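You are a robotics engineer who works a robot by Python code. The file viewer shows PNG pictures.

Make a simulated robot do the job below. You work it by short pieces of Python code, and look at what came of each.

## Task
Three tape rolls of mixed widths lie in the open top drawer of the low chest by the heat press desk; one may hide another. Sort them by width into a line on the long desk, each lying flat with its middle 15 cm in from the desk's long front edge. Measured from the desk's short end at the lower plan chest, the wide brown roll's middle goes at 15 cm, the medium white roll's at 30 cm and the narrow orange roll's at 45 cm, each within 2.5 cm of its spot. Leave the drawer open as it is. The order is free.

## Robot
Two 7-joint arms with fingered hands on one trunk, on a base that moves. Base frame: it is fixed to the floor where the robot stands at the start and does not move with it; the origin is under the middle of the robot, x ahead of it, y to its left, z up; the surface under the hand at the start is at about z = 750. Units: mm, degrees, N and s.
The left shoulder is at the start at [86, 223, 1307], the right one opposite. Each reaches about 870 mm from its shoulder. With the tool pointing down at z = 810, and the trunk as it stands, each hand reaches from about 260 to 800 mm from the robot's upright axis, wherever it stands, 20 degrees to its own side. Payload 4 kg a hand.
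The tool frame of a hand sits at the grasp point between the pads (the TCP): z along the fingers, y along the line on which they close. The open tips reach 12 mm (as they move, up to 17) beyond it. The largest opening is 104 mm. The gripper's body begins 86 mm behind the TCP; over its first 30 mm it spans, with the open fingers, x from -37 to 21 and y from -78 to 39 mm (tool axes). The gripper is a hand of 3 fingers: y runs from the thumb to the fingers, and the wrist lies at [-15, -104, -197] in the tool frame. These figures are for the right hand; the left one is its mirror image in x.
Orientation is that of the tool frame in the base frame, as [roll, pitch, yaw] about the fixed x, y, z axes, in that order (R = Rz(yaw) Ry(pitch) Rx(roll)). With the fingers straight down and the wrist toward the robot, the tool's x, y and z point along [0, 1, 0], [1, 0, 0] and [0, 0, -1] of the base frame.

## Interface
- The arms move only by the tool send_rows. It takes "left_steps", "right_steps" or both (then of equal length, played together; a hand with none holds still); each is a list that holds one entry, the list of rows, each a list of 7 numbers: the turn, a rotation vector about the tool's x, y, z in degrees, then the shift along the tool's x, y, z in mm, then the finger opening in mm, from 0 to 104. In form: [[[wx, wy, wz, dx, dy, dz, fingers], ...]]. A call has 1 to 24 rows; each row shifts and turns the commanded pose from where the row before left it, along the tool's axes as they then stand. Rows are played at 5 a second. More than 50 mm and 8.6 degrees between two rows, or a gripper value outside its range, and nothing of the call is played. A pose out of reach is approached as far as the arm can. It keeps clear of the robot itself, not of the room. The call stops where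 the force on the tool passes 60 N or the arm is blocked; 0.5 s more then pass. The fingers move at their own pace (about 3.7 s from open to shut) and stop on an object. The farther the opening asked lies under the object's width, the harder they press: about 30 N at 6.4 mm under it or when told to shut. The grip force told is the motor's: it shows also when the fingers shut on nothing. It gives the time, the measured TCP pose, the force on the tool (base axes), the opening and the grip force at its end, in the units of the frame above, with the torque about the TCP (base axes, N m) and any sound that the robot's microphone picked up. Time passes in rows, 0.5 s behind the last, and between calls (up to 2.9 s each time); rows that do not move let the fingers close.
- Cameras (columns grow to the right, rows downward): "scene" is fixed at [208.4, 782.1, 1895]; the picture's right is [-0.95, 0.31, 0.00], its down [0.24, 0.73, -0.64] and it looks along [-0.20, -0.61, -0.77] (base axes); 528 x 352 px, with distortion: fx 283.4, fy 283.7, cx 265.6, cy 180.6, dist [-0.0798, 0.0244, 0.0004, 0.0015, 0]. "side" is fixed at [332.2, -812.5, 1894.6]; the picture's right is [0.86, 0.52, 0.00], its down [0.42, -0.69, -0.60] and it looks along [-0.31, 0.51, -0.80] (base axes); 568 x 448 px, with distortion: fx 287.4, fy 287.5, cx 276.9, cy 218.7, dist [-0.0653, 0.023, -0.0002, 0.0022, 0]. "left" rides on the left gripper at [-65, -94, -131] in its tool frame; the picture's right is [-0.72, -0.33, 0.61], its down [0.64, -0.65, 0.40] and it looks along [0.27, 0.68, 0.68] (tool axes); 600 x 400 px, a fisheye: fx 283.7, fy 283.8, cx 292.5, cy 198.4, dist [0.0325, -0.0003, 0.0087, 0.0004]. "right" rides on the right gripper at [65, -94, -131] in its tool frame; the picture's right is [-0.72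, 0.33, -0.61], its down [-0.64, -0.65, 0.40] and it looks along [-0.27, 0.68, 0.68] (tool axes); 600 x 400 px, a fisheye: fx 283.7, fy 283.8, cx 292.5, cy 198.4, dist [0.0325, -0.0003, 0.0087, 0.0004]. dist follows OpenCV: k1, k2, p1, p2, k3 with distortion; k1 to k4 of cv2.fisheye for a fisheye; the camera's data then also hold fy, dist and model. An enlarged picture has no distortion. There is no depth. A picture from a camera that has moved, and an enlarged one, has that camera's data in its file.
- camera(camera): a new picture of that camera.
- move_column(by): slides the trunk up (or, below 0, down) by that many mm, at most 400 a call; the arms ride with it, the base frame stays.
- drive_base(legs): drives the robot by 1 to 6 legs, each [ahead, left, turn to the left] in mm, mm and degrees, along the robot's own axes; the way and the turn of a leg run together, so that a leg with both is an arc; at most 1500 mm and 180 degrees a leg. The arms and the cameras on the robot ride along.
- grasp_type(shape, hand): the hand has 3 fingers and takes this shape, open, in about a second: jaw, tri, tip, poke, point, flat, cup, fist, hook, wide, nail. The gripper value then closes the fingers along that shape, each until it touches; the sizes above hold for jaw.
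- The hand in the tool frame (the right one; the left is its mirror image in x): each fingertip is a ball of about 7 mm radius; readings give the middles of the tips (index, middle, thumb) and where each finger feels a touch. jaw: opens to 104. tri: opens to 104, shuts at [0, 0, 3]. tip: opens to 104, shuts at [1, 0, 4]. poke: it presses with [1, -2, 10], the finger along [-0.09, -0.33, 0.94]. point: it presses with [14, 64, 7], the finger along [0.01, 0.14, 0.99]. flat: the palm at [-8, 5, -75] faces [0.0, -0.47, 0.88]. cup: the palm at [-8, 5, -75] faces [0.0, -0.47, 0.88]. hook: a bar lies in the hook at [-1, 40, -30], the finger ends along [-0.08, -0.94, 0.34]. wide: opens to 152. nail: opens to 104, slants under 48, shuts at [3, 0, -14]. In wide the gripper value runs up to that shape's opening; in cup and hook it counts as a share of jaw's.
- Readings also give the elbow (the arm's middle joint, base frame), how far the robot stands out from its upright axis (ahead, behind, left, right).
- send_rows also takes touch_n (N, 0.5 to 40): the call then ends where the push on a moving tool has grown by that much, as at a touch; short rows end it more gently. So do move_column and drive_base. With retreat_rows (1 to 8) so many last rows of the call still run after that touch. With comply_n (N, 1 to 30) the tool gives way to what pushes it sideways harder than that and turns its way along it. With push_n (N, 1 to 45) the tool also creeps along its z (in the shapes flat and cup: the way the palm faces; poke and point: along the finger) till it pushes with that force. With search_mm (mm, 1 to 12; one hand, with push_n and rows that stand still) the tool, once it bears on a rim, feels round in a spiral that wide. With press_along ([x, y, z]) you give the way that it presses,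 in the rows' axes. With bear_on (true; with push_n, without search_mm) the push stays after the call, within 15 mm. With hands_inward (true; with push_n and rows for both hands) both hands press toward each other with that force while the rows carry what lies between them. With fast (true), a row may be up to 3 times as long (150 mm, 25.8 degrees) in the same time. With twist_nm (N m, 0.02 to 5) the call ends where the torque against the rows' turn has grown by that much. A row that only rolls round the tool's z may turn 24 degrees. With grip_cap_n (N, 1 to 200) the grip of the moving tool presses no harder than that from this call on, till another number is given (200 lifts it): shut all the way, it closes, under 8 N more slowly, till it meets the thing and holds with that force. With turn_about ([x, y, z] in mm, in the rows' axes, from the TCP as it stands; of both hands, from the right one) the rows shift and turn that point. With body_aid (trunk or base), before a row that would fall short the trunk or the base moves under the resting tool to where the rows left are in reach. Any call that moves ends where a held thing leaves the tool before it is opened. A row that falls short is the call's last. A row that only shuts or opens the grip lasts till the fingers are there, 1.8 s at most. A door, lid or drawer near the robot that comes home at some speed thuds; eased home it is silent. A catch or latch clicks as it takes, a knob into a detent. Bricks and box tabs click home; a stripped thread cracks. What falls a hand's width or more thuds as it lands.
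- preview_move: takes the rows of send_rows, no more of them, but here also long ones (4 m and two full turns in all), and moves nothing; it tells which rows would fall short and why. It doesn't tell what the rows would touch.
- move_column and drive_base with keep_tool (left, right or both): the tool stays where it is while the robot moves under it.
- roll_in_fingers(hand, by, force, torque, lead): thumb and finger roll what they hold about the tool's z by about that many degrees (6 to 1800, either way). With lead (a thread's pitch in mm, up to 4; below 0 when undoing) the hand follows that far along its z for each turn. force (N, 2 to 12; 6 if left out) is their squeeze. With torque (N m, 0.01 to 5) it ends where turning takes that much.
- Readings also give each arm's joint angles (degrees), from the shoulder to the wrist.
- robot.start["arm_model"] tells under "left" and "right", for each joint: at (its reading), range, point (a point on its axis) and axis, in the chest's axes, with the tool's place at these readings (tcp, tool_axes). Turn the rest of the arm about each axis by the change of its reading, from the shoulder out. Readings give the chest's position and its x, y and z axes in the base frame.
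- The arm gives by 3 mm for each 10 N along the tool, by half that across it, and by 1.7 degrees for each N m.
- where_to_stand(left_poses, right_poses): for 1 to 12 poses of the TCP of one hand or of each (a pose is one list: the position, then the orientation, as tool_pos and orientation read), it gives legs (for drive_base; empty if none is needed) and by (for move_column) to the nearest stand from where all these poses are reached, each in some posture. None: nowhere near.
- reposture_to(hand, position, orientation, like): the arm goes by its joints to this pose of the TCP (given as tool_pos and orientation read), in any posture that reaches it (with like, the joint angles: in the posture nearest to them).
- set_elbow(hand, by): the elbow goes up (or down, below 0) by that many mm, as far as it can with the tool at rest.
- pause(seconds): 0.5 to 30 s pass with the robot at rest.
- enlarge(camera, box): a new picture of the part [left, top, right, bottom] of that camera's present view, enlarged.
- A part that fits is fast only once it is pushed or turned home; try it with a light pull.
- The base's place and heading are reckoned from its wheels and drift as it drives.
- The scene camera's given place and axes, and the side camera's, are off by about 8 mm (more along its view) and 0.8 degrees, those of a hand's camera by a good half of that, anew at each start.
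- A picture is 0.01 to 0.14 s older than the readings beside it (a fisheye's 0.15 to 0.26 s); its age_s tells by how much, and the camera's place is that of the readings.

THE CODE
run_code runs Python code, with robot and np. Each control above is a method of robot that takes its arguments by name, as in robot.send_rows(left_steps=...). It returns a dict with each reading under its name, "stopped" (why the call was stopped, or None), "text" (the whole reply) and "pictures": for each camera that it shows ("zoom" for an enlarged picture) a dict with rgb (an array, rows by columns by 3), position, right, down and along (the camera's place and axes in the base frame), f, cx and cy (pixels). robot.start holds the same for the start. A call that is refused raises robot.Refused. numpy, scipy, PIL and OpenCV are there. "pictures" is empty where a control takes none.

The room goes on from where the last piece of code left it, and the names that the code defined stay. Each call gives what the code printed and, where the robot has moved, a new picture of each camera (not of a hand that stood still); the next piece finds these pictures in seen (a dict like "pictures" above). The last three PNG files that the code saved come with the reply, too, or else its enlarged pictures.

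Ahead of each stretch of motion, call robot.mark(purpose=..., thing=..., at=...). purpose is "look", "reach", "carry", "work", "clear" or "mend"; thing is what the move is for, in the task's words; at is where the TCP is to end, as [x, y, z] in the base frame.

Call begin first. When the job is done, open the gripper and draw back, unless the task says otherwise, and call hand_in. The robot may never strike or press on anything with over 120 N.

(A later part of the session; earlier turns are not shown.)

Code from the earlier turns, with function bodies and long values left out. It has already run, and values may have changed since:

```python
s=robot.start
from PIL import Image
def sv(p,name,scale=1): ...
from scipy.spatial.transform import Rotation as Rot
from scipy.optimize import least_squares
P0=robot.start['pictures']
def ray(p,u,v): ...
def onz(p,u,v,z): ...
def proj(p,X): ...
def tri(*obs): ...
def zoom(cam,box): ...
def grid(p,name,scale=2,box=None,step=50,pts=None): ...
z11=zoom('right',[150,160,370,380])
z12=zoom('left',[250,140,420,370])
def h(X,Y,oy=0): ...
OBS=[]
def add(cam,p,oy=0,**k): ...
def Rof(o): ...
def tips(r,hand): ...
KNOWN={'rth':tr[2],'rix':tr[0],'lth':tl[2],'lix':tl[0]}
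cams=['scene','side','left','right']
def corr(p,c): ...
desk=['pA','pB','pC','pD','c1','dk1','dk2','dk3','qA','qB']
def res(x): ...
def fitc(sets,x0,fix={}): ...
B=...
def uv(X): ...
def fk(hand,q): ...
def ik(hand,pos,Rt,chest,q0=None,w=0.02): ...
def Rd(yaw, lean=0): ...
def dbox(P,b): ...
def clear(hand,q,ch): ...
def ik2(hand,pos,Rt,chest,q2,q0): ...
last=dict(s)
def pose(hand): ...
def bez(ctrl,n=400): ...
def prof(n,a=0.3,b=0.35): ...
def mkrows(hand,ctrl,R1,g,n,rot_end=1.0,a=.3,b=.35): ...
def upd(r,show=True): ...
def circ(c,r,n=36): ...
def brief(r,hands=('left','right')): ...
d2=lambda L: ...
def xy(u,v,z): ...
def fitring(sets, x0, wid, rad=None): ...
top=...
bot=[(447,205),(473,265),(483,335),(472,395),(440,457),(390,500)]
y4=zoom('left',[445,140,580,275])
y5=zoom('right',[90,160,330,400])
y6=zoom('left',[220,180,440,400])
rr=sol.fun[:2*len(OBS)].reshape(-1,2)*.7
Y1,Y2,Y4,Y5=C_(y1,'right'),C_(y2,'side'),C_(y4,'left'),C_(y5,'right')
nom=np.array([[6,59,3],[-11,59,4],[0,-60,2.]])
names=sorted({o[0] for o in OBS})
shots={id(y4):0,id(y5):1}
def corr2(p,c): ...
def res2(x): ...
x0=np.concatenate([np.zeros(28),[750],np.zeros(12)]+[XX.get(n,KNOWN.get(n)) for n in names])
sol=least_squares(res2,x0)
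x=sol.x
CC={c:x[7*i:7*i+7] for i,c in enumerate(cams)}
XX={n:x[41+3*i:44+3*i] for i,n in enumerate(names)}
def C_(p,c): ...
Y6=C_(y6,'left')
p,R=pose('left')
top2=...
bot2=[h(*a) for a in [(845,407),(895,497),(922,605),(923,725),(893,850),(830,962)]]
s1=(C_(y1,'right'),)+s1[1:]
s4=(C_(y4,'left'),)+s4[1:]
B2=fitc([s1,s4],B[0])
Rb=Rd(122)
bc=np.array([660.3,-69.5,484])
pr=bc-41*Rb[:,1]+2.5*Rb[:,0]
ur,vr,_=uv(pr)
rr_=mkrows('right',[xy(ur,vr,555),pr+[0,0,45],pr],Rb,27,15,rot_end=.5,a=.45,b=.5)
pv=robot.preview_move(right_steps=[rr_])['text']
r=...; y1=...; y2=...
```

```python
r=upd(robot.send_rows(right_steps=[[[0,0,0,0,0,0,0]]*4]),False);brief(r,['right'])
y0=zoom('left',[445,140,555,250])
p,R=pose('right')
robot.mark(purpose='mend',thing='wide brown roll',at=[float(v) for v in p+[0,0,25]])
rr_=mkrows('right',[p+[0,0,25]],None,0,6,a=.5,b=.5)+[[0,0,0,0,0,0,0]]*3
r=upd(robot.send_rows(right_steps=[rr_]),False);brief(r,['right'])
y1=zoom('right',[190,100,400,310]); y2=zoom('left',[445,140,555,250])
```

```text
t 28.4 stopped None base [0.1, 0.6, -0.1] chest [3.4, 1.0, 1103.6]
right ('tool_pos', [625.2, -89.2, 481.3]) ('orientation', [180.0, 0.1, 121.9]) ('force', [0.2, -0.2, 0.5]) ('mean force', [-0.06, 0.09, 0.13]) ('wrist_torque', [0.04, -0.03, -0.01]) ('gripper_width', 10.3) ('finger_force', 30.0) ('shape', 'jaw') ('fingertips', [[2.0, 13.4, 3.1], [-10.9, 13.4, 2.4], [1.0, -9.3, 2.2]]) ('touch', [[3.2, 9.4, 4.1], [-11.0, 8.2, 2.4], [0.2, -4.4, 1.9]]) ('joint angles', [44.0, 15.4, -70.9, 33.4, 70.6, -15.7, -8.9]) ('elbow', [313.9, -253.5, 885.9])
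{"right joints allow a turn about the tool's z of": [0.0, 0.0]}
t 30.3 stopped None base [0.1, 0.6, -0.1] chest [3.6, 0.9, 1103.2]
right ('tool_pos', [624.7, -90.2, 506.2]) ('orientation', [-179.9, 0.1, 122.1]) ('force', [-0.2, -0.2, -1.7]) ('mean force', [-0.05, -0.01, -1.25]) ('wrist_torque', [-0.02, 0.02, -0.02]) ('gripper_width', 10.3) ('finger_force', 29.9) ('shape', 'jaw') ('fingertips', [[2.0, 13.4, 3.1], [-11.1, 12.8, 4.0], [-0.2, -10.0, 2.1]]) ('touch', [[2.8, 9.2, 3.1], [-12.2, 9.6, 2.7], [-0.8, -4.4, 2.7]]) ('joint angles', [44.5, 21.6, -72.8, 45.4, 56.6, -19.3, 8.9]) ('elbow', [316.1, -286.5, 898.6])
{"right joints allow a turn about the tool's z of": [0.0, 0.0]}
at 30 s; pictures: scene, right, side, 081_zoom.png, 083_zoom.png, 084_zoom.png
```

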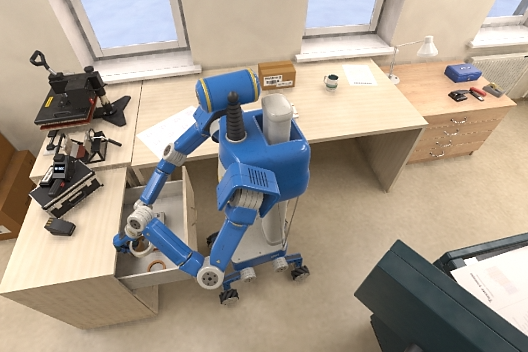

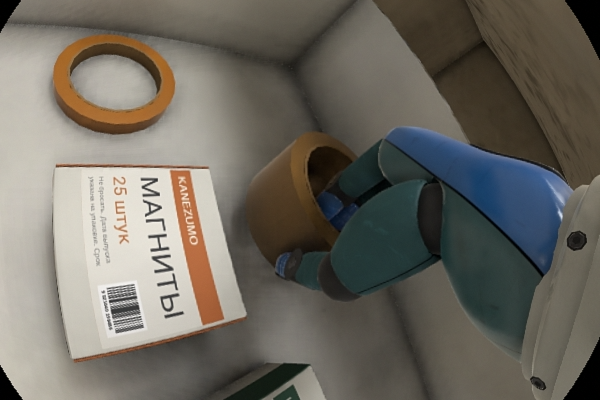

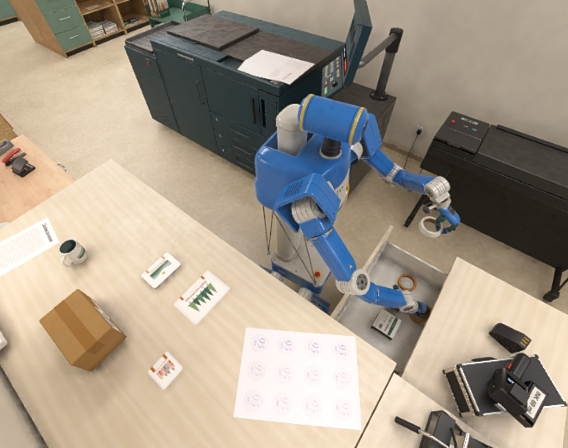

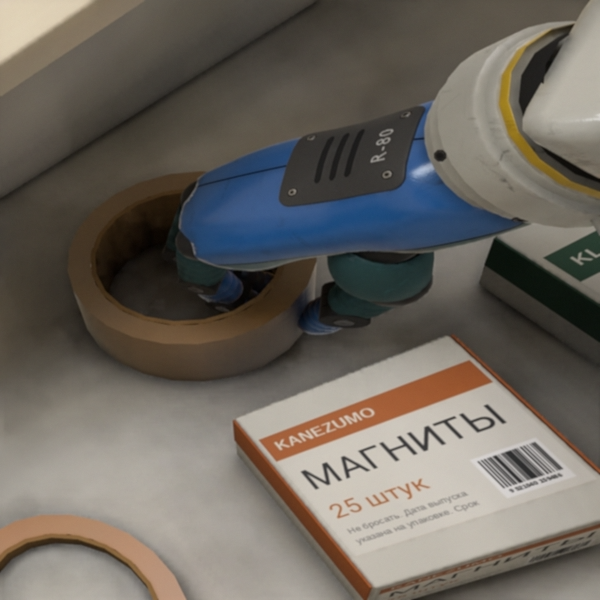

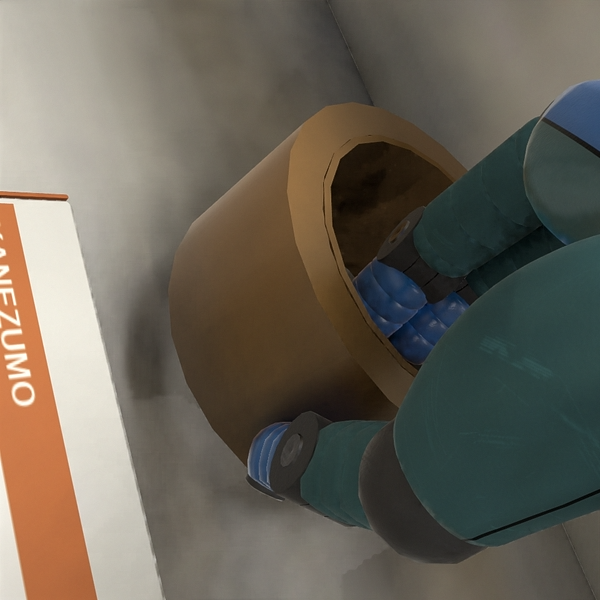

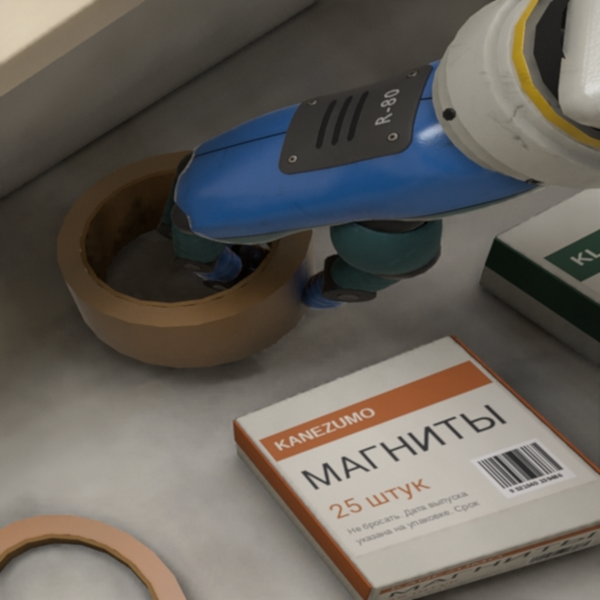

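```python
p,R=pose('right')
tb=[(328,104),(303,123),(290,155),(286,196),(296,245),(314,300),(343,356),(380,403),(358,102),(392,111),(428,135)]
bb=[(193,222),(174,256),(168,300),(172,345),(188,390),(215,435)]
tl_=[(56,242),(70,207),(105,177),(150,157),(60,276),(85,307),(130,324),(190,324),(248,305),(292,270)]
for sets in([(C_(y1,'right'),'top',tb),(C_(y1,'right'),'bot',bb)],[(C_(y1,'right'),'top',tb),(C_(y1,'right'),'bot',bb),(C_(y2,'left'),'top',tl_)]):
    c,n,rad,e=fitring(sets,p+41*R[:,1]+[0,0,30],48,48);print(R.T@(c-p),R.T@n,rad,e,'top above TCP',(c-p)@n)
```

```text
[ -5.62  45.71 -24.96] [-0.02  0.04 -1.  ] 48.00275179951731 0.38894818231451145 top above TCP 26.713952355794632
[ -5.99  48.2  -22.84] [-0.03  0.03 -1.  ] 48.02534937671723 0.6320293201431152 top above TCP 24.526010820459597
at 30 s; pictures: none, as the robot has not moved
```

```python
import glob
print(sorted(glob.glob('*077*'))+sorted(glob.glob('*079*'))+sorted(glob.glob('*080*'))+sorted(glob.glob('*082*')))
a=dict(y1);a['rgb']=np.array(Image.open('077_zoom.png').convert('RGB'))
def br(p,g=1.8):
    q=dict(p);q['rgb']=np.clip(np.asarray(p['rgb'])*float(g),0,255);return q
grid(br(a),'a.png',scale=2.5,box=(140,80,500,520),pts=tb+bb);grid(br(y1,1.4),'b.png',scale=2.5,box=(140,80,500,520),pts=tb+bb)
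fs=sorted(glob.glob('08[02]*right*'));print(fs)
if len(fs)>=2:
    ims=[Image.open(f).convert('RGB').crop((230,115,380,305)).resize((600,760),Image.BICUBIC) for f in fs[:2]]
    im=Image.new('RGB',(1200,760));im.paste(ims[0],(0,0));im.paste(ims[1],(600,0));im.point(lambda v:min(255,int(v*1.6))).save('c.png')
```

```text
[]
Traceback (most recent call last):
  File "code29", line 4, in <module>
    a=dict(y1);a['rgb']=np.array(Image.open('077_zoom.png').convert('RGB'))
                                 ~~~~~~~~~~^^^^^^^^^^^^^^^^
FileNotFoundError: [Errno 2] No such file or directory: '077_zoom.png'
at 30 s; pictures: none, as the robot has not moved
```

```python
t0=[(330,102),(303,120),(282,150),(273,195),(281,255),(305,320),(340,375),(385,425),(365,101),(400,112),(435,135)];b0=[(190,218),(168,258),(162,290)]
c,n,rad,e=fitring([(C_(y1,'right'),'top',t0),(C_(y1,'right'),'bot',b0)],p+41*R[:,1]+[0,0,30],48,48);print(R.T@(c-p),R.T@n,rad,e,'top above TCP',(c-p)@n)
def br(p,g=1.8):
    q=dict(p);q['rgb']=np.clip(np.asarray(p['rgb'])*float(g),0,255);return q
grid(br(y1,1.5),'a.png',scale=2.5,box=(140,80,500,520),pts=tb+bb)
grid(br(y0,1.6),'b.png',scale=3,box=(40,130,400,400));grid(br(y2,1.6),'c.png',scale=3,box=(40,130,400,400),pts=tl_)
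```

```text
[ -4.12  44.14 -24.87] [-0.01 -0.01 -1.  ] 48.00006119510369 0.1781145826847748 top above TCP 24.47859244841618
at 30 s; pictures: a.png, b.png, c.png
```

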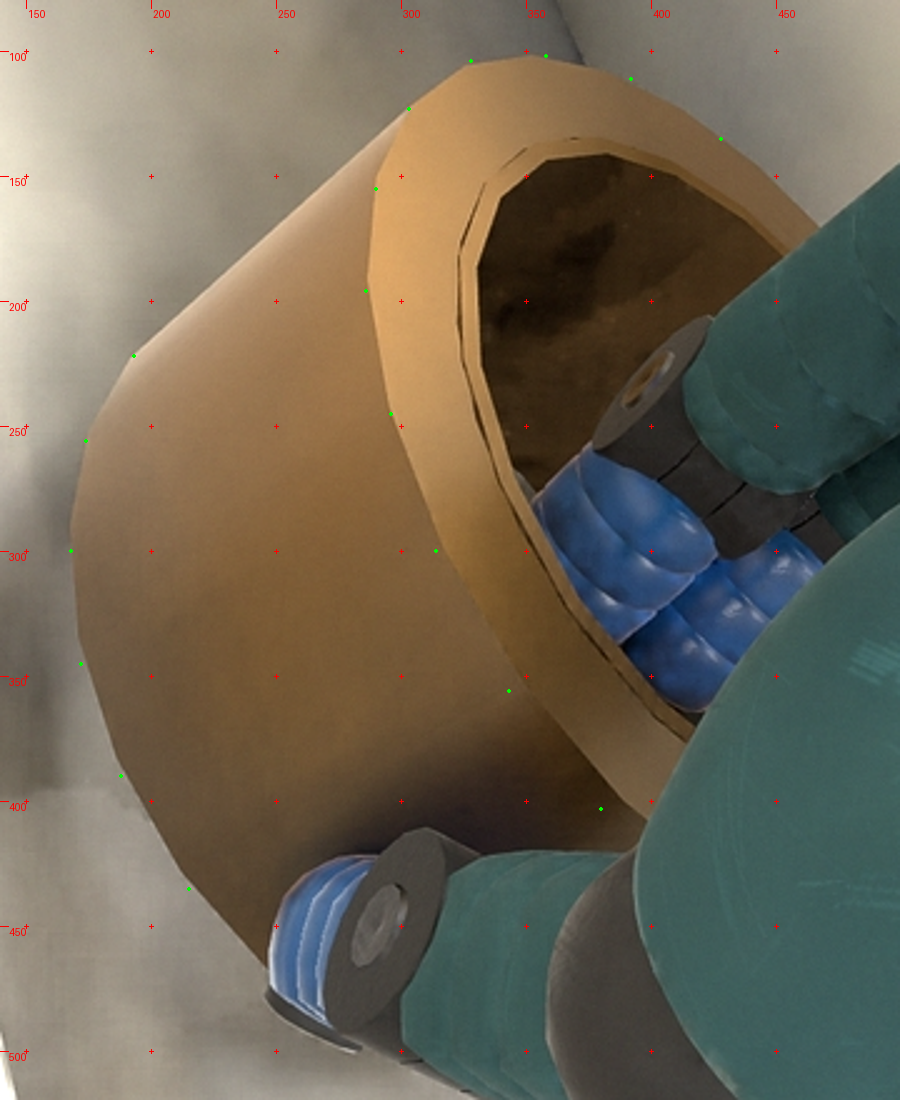

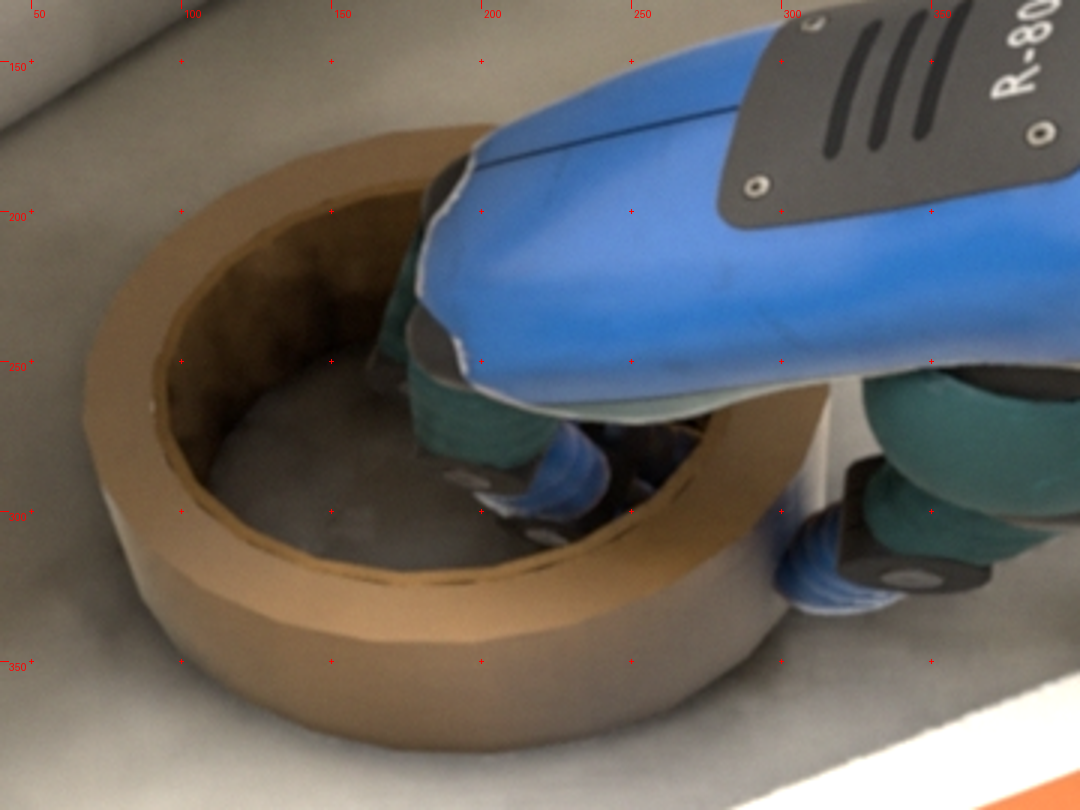

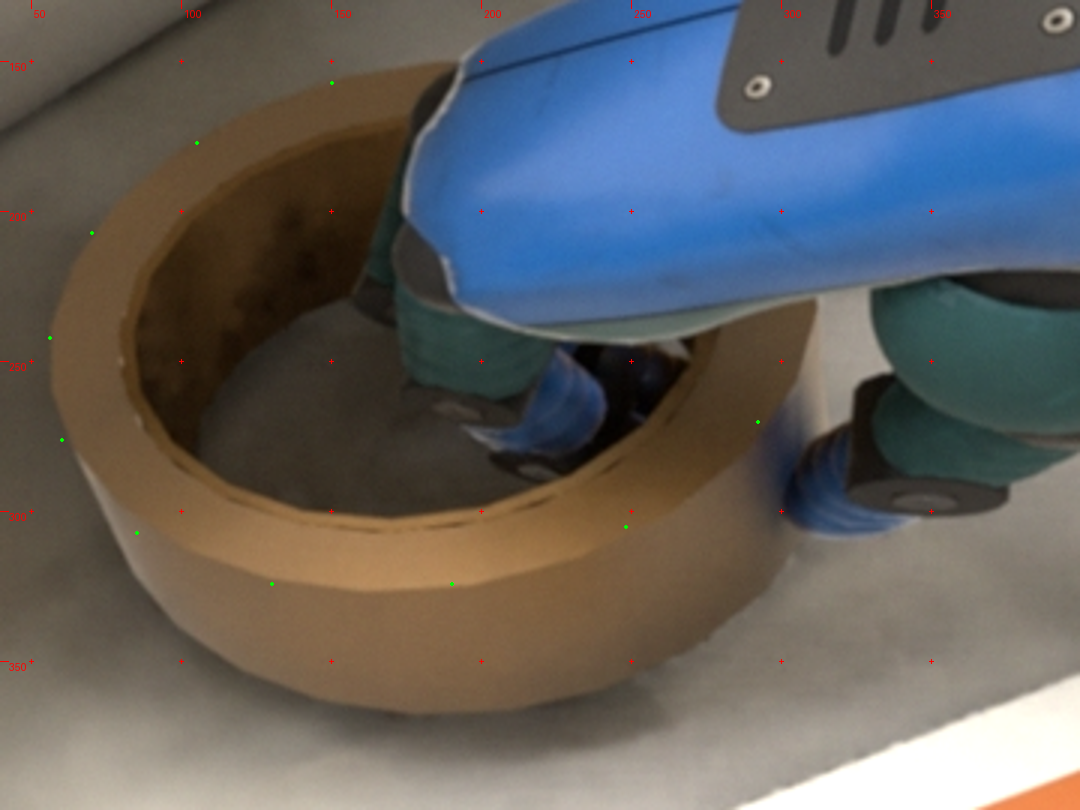

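```python
robot.mark(purpose='carry',thing='wide brown roll',at=[float(v) for v in xy(-1085,-466,776)])
ur,vr,zr=uv(pose('right')[0])
rr_=mkrows('right',[xy(ur,vr,560),xy(575,vr-8,610)],None,0,12,a=.4,b=.4)
r=upd(robot.send_rows(right_steps=[rr_]),False);brief(r,['right'])
y1b=zoom('right',[190,100,400,310]);grid(br(y1b,1.3),'a.png',scale=2.5,box=(140,80,500,520),pts=tb+bb)
```

```text
t 33.4 stopped None base [0.1, 0.6, -0.1] chest [3.4, 0.6, 1103.2]
right ('tool_pos', [567.8, -90.5, 609.9]) ('orientation', [-179.9, 0.1, 122.1]) ('force', [0.1, 0.1, -1.6]) ('wrist_torque', [-0.06, 0.03, -0.01]) ('gripper_width', 11.1) ('finger_force', 30.2) ('shape', 'jaw') ('fingertips', [[2.8, 11.2, 3.2], [-11.0, 14.6, 4.1], [-2.6, -10.7, 1.9]]) ('touch', [[4.1, 7.6, 2.9], [-11.1, 11.0, 3.6], [-3.3, -6.6, 2.0]]) ('joint angles', [37.9, 39.4, -63.6, 87.1, 34.4, -40.8, 31.2]) ('elbow', [283.1, -384.6, 911.7])
{"right joints allow a turn about the tool's z of": [150.0, -20.0]}
at 33 s; pictures: scene, right, side, a.png
```

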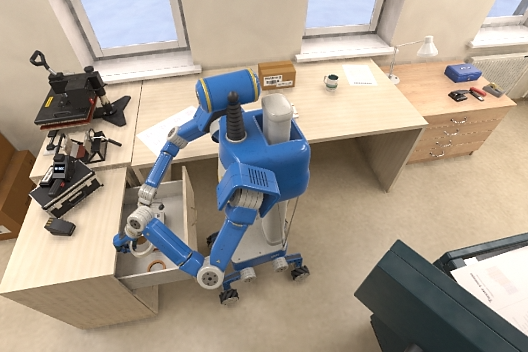

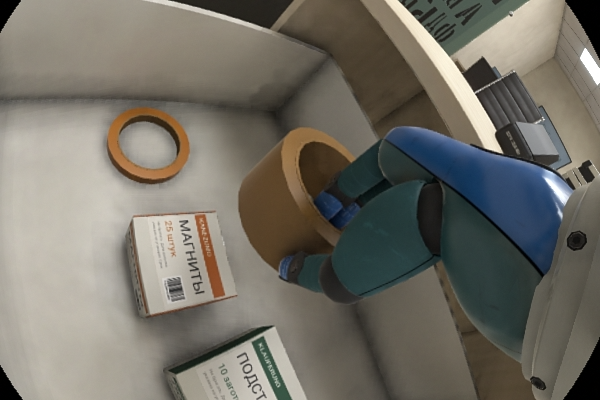

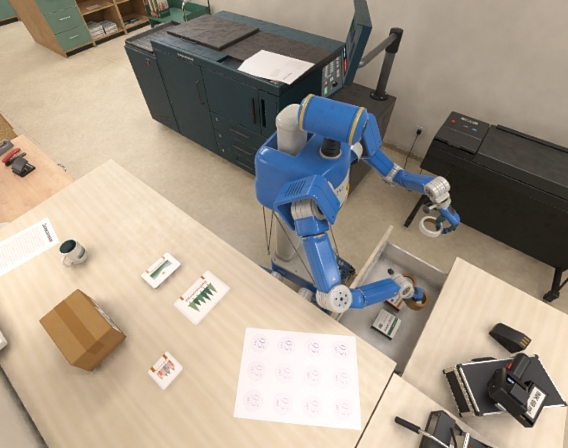

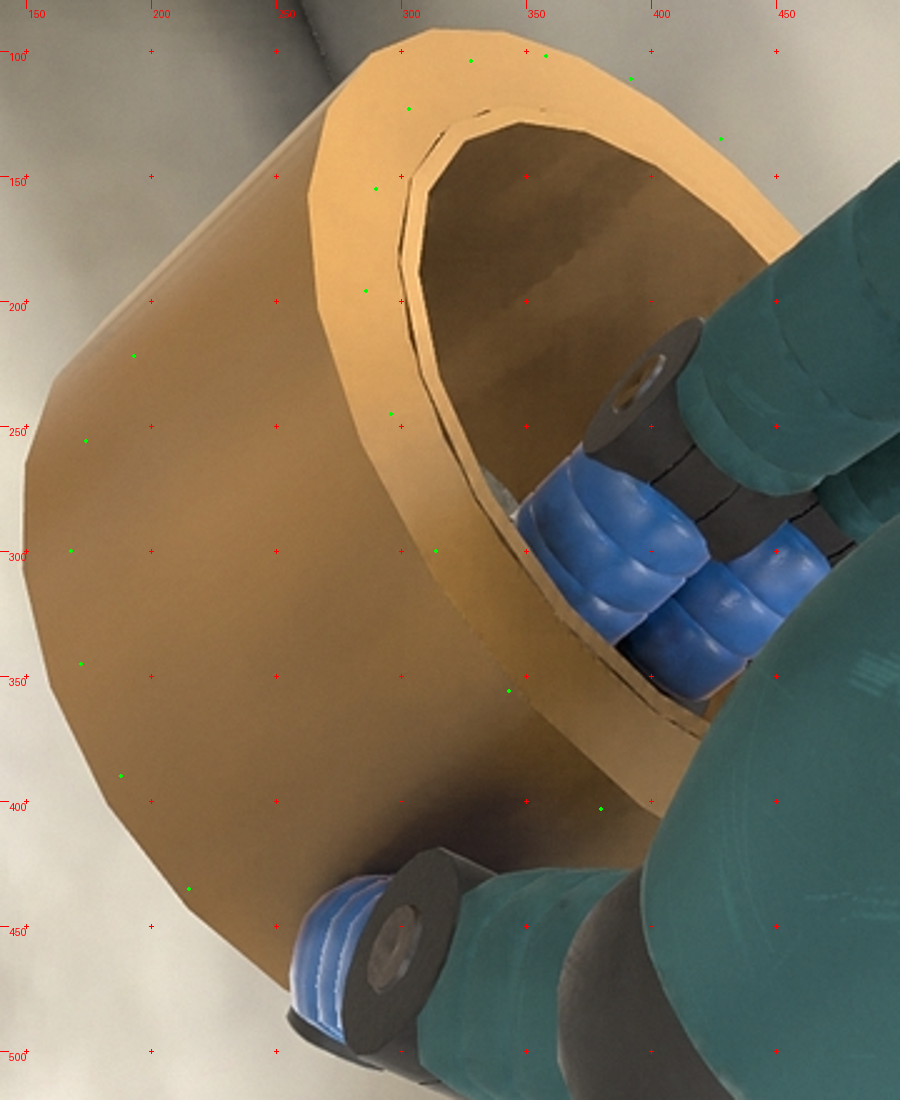

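```python
g25=lambda L:[(a/2.5+140-.3,b/2.5+80-.3) for a,b in L]
p,R=pose('right');Yb=C_(y1b,'right')
tA=g25([(471,61),(410,107),(376,183),(366,290),(390,420),(450,565),(535,700),(630,805),(533,54),(611,70),(700,118),(780,185)]);bA=g25([(134,356),(86,441),(70,540),(80,640),(120,760),(190,890),(260,958)])
tB=g25([(432,29),(372,53),(328,105),(308,193),(318,308),(360,435),(432,572),(525,700),(640,805),(502,31),(580,57),(660,104),(740,170)]);bB=g25([(57,378),(25,465),(23,570),(50,687),(108,805),(190,908),(280,985)])
for a,b in((tA,bA),(tB,bB)):
    c,n,rad,e=fitring([(Yb,'top',a),(Yb,'bot',b)],p+41*R[:,1]+[0,0,30],48,47.6);print(R.T@(c-p),R.T@n,rad,e,'top above TCP',(c-p)@n)
```

```text
[ -4.57  45.24 -26.29] [-0.01  0.05 -1.  ] 47.599919515586386 0.19166541503488405 top above TCP 28.589943646972674
[  1.31  45.64 -25.15] [ 0.01  0.08 -1.  ] 47.600582487214076 0.1012282758473036 top above TCP 28.851823552489748
at 33 s; pictures: none, as the robot has not moved
```

```python
ur,vr,zr=uv(pose('right')[0])
rr_=mkrows('right',[xy(545,vr-10,640),xy(535,vr-30,760),[505,-140,865]],None,0,12,a=.4,b=.4)
r=upd(robot.send_rows(right_steps=[rr_]),False);brief(r,['right'])
def leg(frm,to):
    x,y,hd=frm;X,Y,H=to;th=np.radians(H-hd);c,s_=np.cos(np.radians(hd)),np.sin(np.radians(hd))
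    d=np.array([c*(X-x)+s_*(Y-y),-s_*(X-x)+c*(Y-y)])
    if abs(th)>1e-6:
        M=np.array([[np.sin(th),-(1-np.cos(th))],[1-np.cos(th),np.sin(th)]])/th;d=np.linalg.solve(M,d)
    return [float(d[0]),float(d[1]),float(H-hd)]
def st(u,v,hd): q=xy(u,v,0);return [q[0],q[1],hd-6.67]
mid=st(-500,75,-42)
if not r['stopped'] and r['right_gripper_width']>5 and r['right_elbow'][2]>880:
    L=leg(last['robot x, y, heading'],mid);print(L,mid)
    r=upd(robot.drive_base(legs=[L]),False);brief(r)
```

```text
t 36.3 stopped None base [0.1, 0.6, -0.1] chest [3.2, -0.6, 1101.6]
right ('tool_pos', [505.1, -140.5, 865.3]) ('orientation', [-179.9, 0.1, 122.1]) ('force', [-0.3, 0.4, -1.0]) ('wrist_torque', [-0.04, 0.06, 0.01]) ('gripper_width', 8.4) ('finger_force', 30.0) ('shape', 'jaw') ('fingertips', [[14.0, 9.0, 3.2], [-12.3, 13.8, 4.1], [-2.8, -13.0, 2.7]]) ('touch', [[14.6, 5.8, 2.9], [-14.5, 11.4, 5.4], [-2.7, -7.7, 2.5]]) ('joint angles', [47.5, 67.9, -49.1, 126.9, 57.8, -63.2, 37.8]) ('elbow', [261.4, -486.0, 1052.7])
{"right joints allow a turn about the tool's z of": [130.0, -210.0]}
[-514.2143256975941, -83.77118693968788, -48.57] [np.float64(-487.9044986599976), np.float64(132.56771925071473), -48.67]
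t 40.0 stopped None base [-487.1, 124.4, -47.4] chest [-482.4, 122.5, 1103.9]
left ('tool_pos', [6.4, -187.0, 860.2]) ('orientation', [179.7, 0.1, 42.4]) ('force', [0.0, -0.1, -1.3]) ('wrist_torque', [-0.04, -0.07, 0.01]) ('gripper_width', 2.6) ('finger_force', 29.9) ('shape', 'jaw') ('fingertips', [[-5.6, 7.0, 3.4], [10.6, 7.3, 3.3], [0.2, -12.9, 2.8]]) ('touch', [[-6.0, 4.6, 3.7], [9.8, 3.1, 3.8], [-0.6, -8.5, 3.0]]) ('joint angles', [30.8, 29.9, -20.4, 118.4, 22.0, -100.1, 38.4]) ('elbow', [-37.1, 168.9, 881.9])
right ('tool_pos', [-246.7, -342.3, 864.4]) ('orientation', [-179.9, 0.1, 74.4]) ('force', [-0.7, 0.0, -1.9]) ('wrist_torque', [0.01, 0.06, 0.02]) ('gripper_width', 9.0) ('finger_force', 29.8) ('shape', 'jaw') ('fingertips', [[10.2, 10.3, 2.5], [-9.1, 14.4, 3.1], [-0.3, -12.7, 3.3]]) ('touch', [[11.1, 6.2, 1.6], [-10.6, 9.6, 3.0], [0.1, -7.4, 3.8]]) ('joint angles', [47.5, 67.9, -49.1, 126.9, 57.8, -63.1, 37.8]) ('elbow', [-664.6, -397.2, 1050.6])
{}
at 40 s; pictures: scene, right, left, side
```

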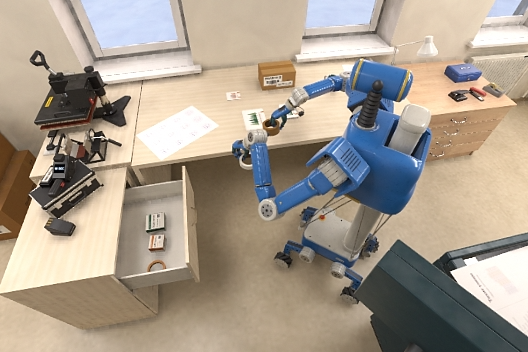

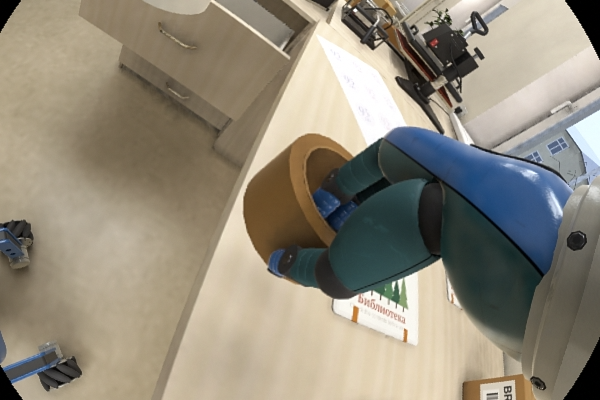

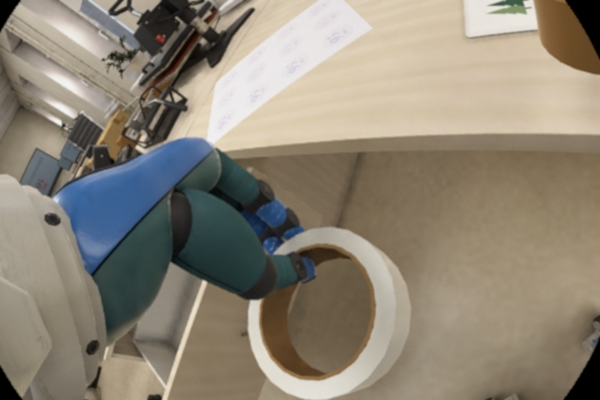

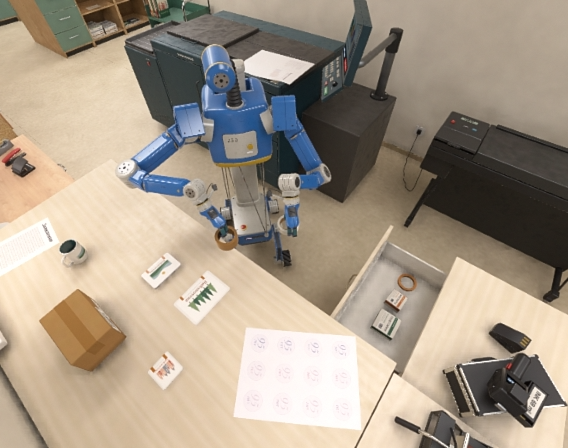

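```python
L=leg(last['robot x, y, heading'],st(-1000,30,-90));print(L)
r=upd(robot.drive_base(legs=[L]),False);brief(r)
print(uv(pose('left')[0]),uv(pose('right')[0]))
SC,SD=C_(P0['scene'],'scene'),C_(P0['side'],'side')
U0,V0,ZD=-1215.2,-357,751.5
SP={'brown':xy(U0+150,V0-150,ZD),'white':xy(U0+300,V0-150,ZD),'orange':xy(U0+450,V0-150,ZD)}
edge=np.array([xy(U0+t,V0,ZD) for t in range(0,700,25)]+[xy(U0,V0-t,ZD) for t in range(0,500,25)]+list(SP.values()))
w1=zoom('side',[45,135,165,235]);grid(w1,'a.png',pts=proj(C_(w1,'side'),np.vstack([edge,tips(last,'left'),tips(last,'right')])))
wr=robot.camera(camera='right')['pictures']['right'];wl=robot.camera(camera='left')['pictures']['left']
def vis(p,X):
    d=X-p['position'];return X[(d@p['along'])/np.linalg.norm(d,axis=1)>.2]
grid(wr,'b.png',pts=proj(C_(wr,'right'),vis(wr,edge)));grid(wl,'c.png',pts=proj(C_(wl,'left'),vis(wl,edge)))
```

```text
[-181.0588337933357, -486.3413669256485, -49.27]
t 43.5 stopped None base [-992.5, 146.7, -96.2] chest [-993.3, 141.6, 1102.3]
left ('tool_pos', [-905.8, -429.0, 862.0]) ('orientation', [179.6, 0.0, -6.5]) ('force', [-1.2, 0.3, -0.7]) ('wrist_torque', [-0.05, 0.0, 0.01]) ('gripper_width', 2.6) ('finger_force', 30.0) ('shape', 'jaw') ('fingertips', [[-5.6, 7.0, 3.4], [10.6, 7.3, 3.3], [0.2, -12.9, 2.8]]) ('touch', [[-6.2, 4.0, 2.9], [8.8, 3.7, 4.0], [-1.7, -7.8, 3.2]]) ('joint angles', [30.8, 29.8, -20.4, 118.4, 21.9, -100.2, 38.4]) ('elbow', [-668.2, -160.0, 879.6])
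right ('tool_pos', [-1189.5, -341.0, 865.1]) ('orientation', [-179.9, 0.1, 25.5]) ('force', [0.8, -0.4, -0.6]) ('wrist_torque', [0.07, 0.03, 0.0]) ('gripper_width', 8.8) ('finger_force', 29.9) ('shape', 'jaw') ('fingertips', [[5.1, 12.1, 3.7], [-11.9, 12.4, 3.1], [0.9, -11.2, 3.1]]) ('touch', [[6.9, 8.7, 2.6], [-12.5, 7.6, 1.8], [0.7, -6.8, 3.4]]) ('joint angles', [47.5, 67.9, -49.1, 126.9, 57.9, -63.1, 37.8]) ('elbow', [-1504.7, -58.7, 1051.6])
{}
[-849.84 -531.31  862.  ] [-1141.84  -476.85   865.1 ]
at 43 s; pictures: scene, right, left, side, a.png, b.png, c.png
```

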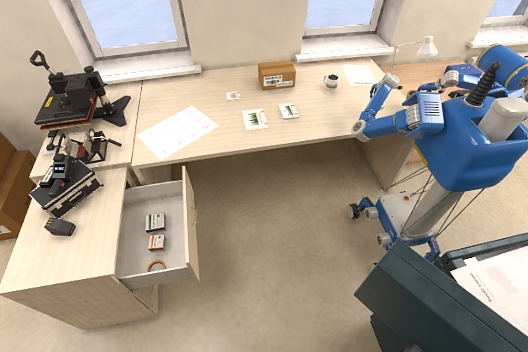

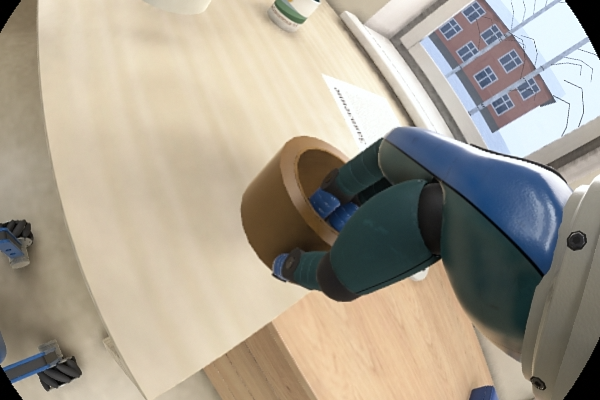

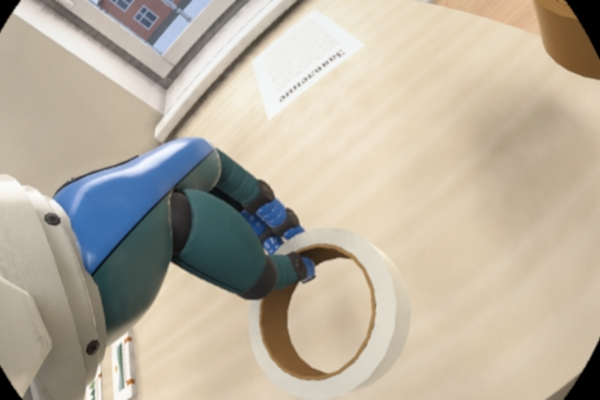

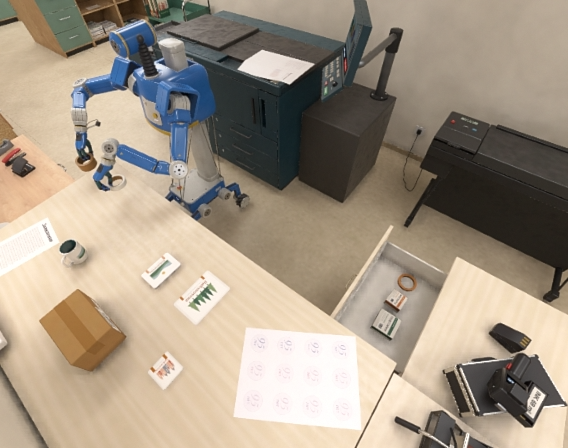

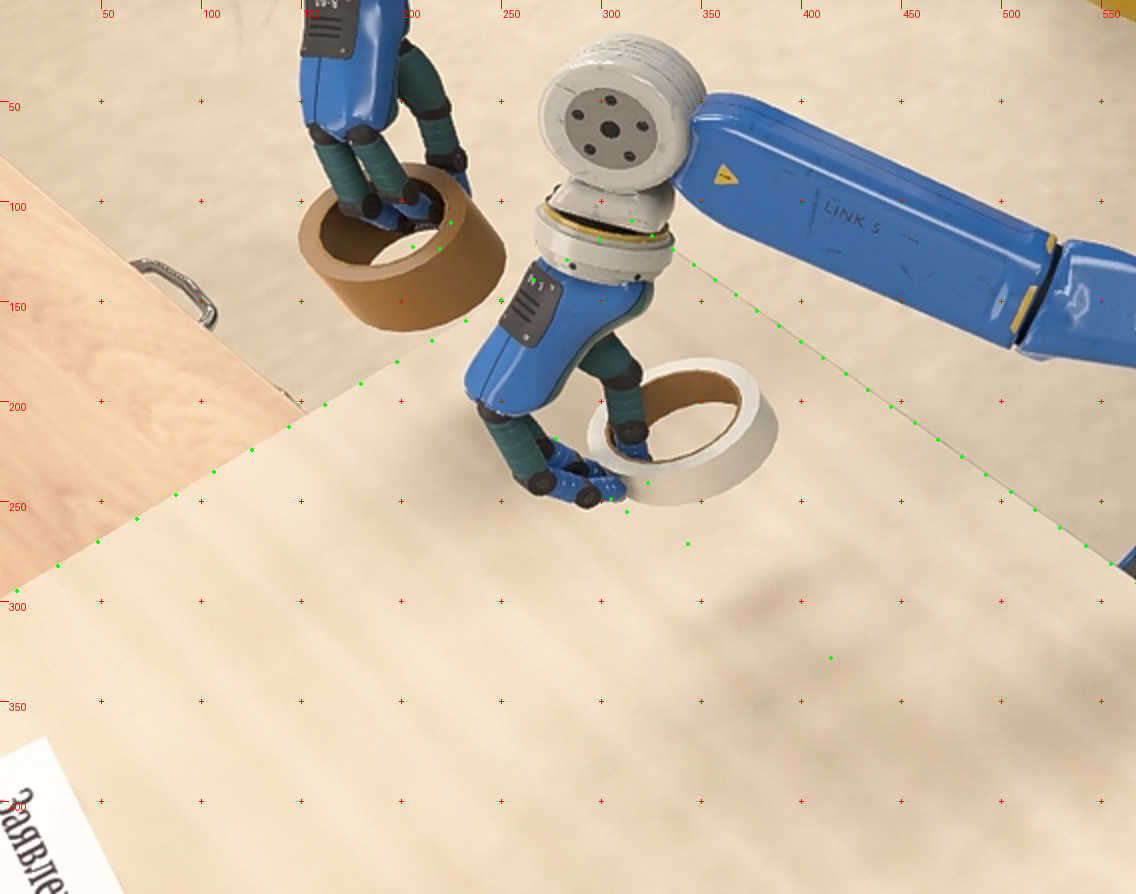

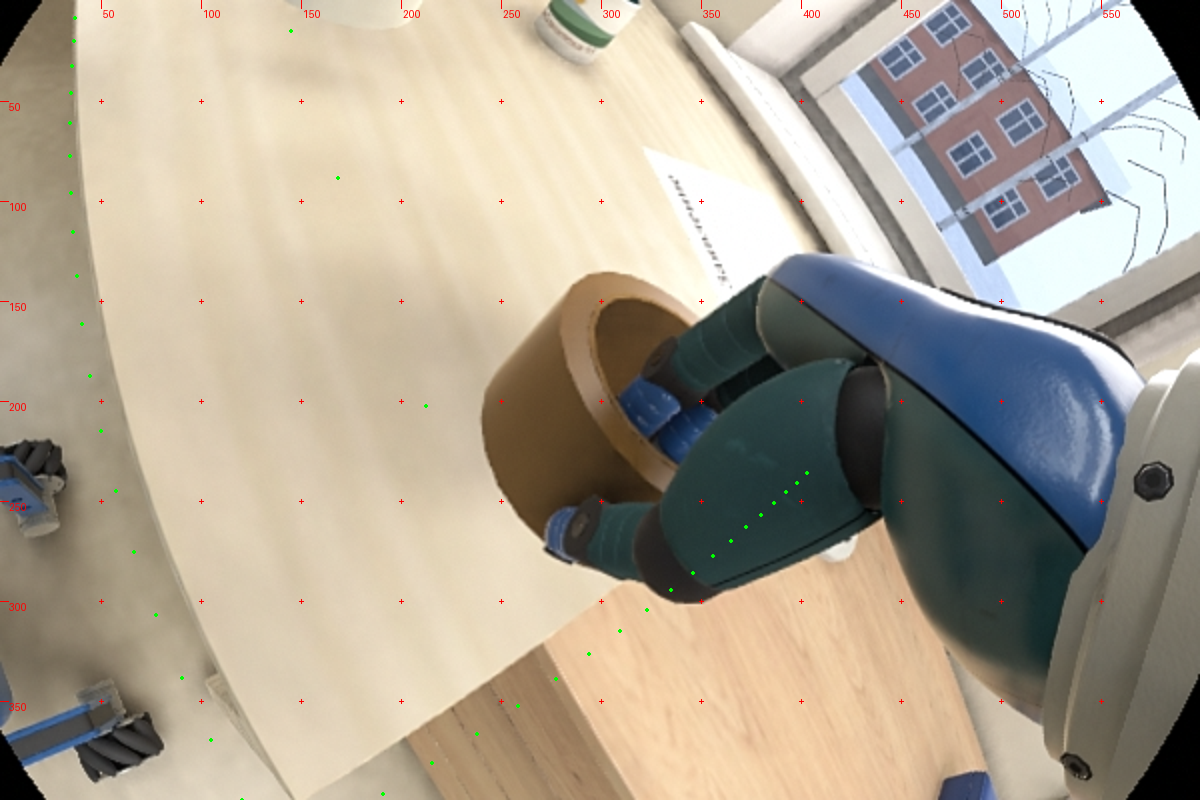

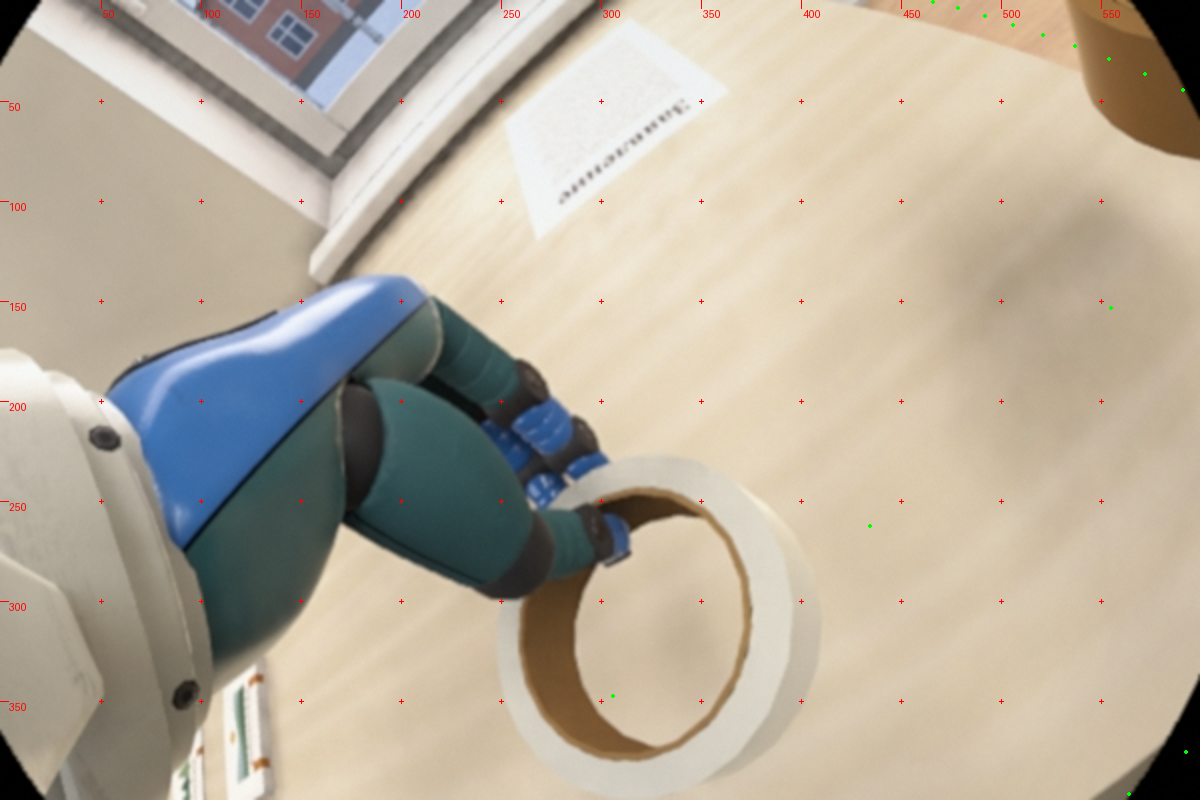

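```python
WR,WL=C_(wr,'right'),C_(wl,'left')
def drift(front,short,pts,c0,freez=False):
    def T(x,P): return Rot.from_euler('z',x[2],degrees=True).apply(P-c0)+c0+[x[0],x[1],0]
    def f(x):
        z=ZD+x[3]
        r=[uv(T(x,onz(p,*q,z)))[1]-V0 for p,q in front]+[uv(T(x,onz(p,*q,z)))[0]-(U0-1) for p,q in short]
        for p,q,n,w in pts: r+=list((T(x,onz(p,*q,z))-XX[n])[:2]*w)
        return np.array(r+[x[3]*(0.05 if freez else 10)])
    so=least_squares(f,np.zeros(4));print(so.x,so.fun);x=so.x
    return lambda P:Rot.from_euler('z',-x[2],degrees=True).apply(P-c0-[x[0],x[1],0])+c0
fr=[(WR,h(*a)) for a in[(78,100),(90,230),(116,385),(150,510),(200,630),(245,715),(295,797)]]+[(WL,h(*a)) for a in[(1092,798),(1160,746)]]
sh=[(WR,h(*a)) for a in[(330,780),(408,737),(480,690),(545,645),(620,586)]]+[(WL,h(*a)) for a in[(880,9),(980,38),(1075,72)]]
pt=[(WR,h(644,147),'qB',.3),(WL,h(729,91),'qA',.5),(WL,h(538,239),'qB',.5)]
drift(fr,sh,pt,SP['white'],True); toodo=drift(fr,sh,pt,SP['white'])
SPo={k:toodo(v) for k,v in SP.items()};print({k:uv(v) for k,v in SPo.items()})
y1b=zoom('right',[190,100,400,310]);grid(br(y1b,1.2),'a.png',scale=2.5,box=(140,80,500,520),pts=tB+bB)
y6=zoom('left',[220,180,440,400]); grid(y6,'b.png',pts=top2+bot2)
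```

```text
[-18.67   9.26  -1.99   1.  ] [ 0.21 -0.6   0.42  1.29  0.28 -0.86 -1.69  0.54  0.83  1.51 -0.47 -0.82 -1.18  0.12 -2.01  0.85  2.31  0.31  0.49  0.12 -0.35 -1.01 -0.69  0.05]
[-18.18   9.38  -1.94   0.03] [ 0.42 -0.49  0.46  1.29  0.23 -0.94 -1.82  0.96  1.22  1.61 -0.34 -0.65 -0.98  0.38 -2.38  0.4   1.79  0.82 -0.13  0.13 -1.12 -0.59 -1.49  0.34]
{'brown': array([-1045.73,  -518.64,   751.5 ]), 'white': array([-895.82, -513.55,  751.5 ]), 'orange': array([-745.91, -508.47,  751.5 ])}
at 43 s; pictures: a.png, b.png
```

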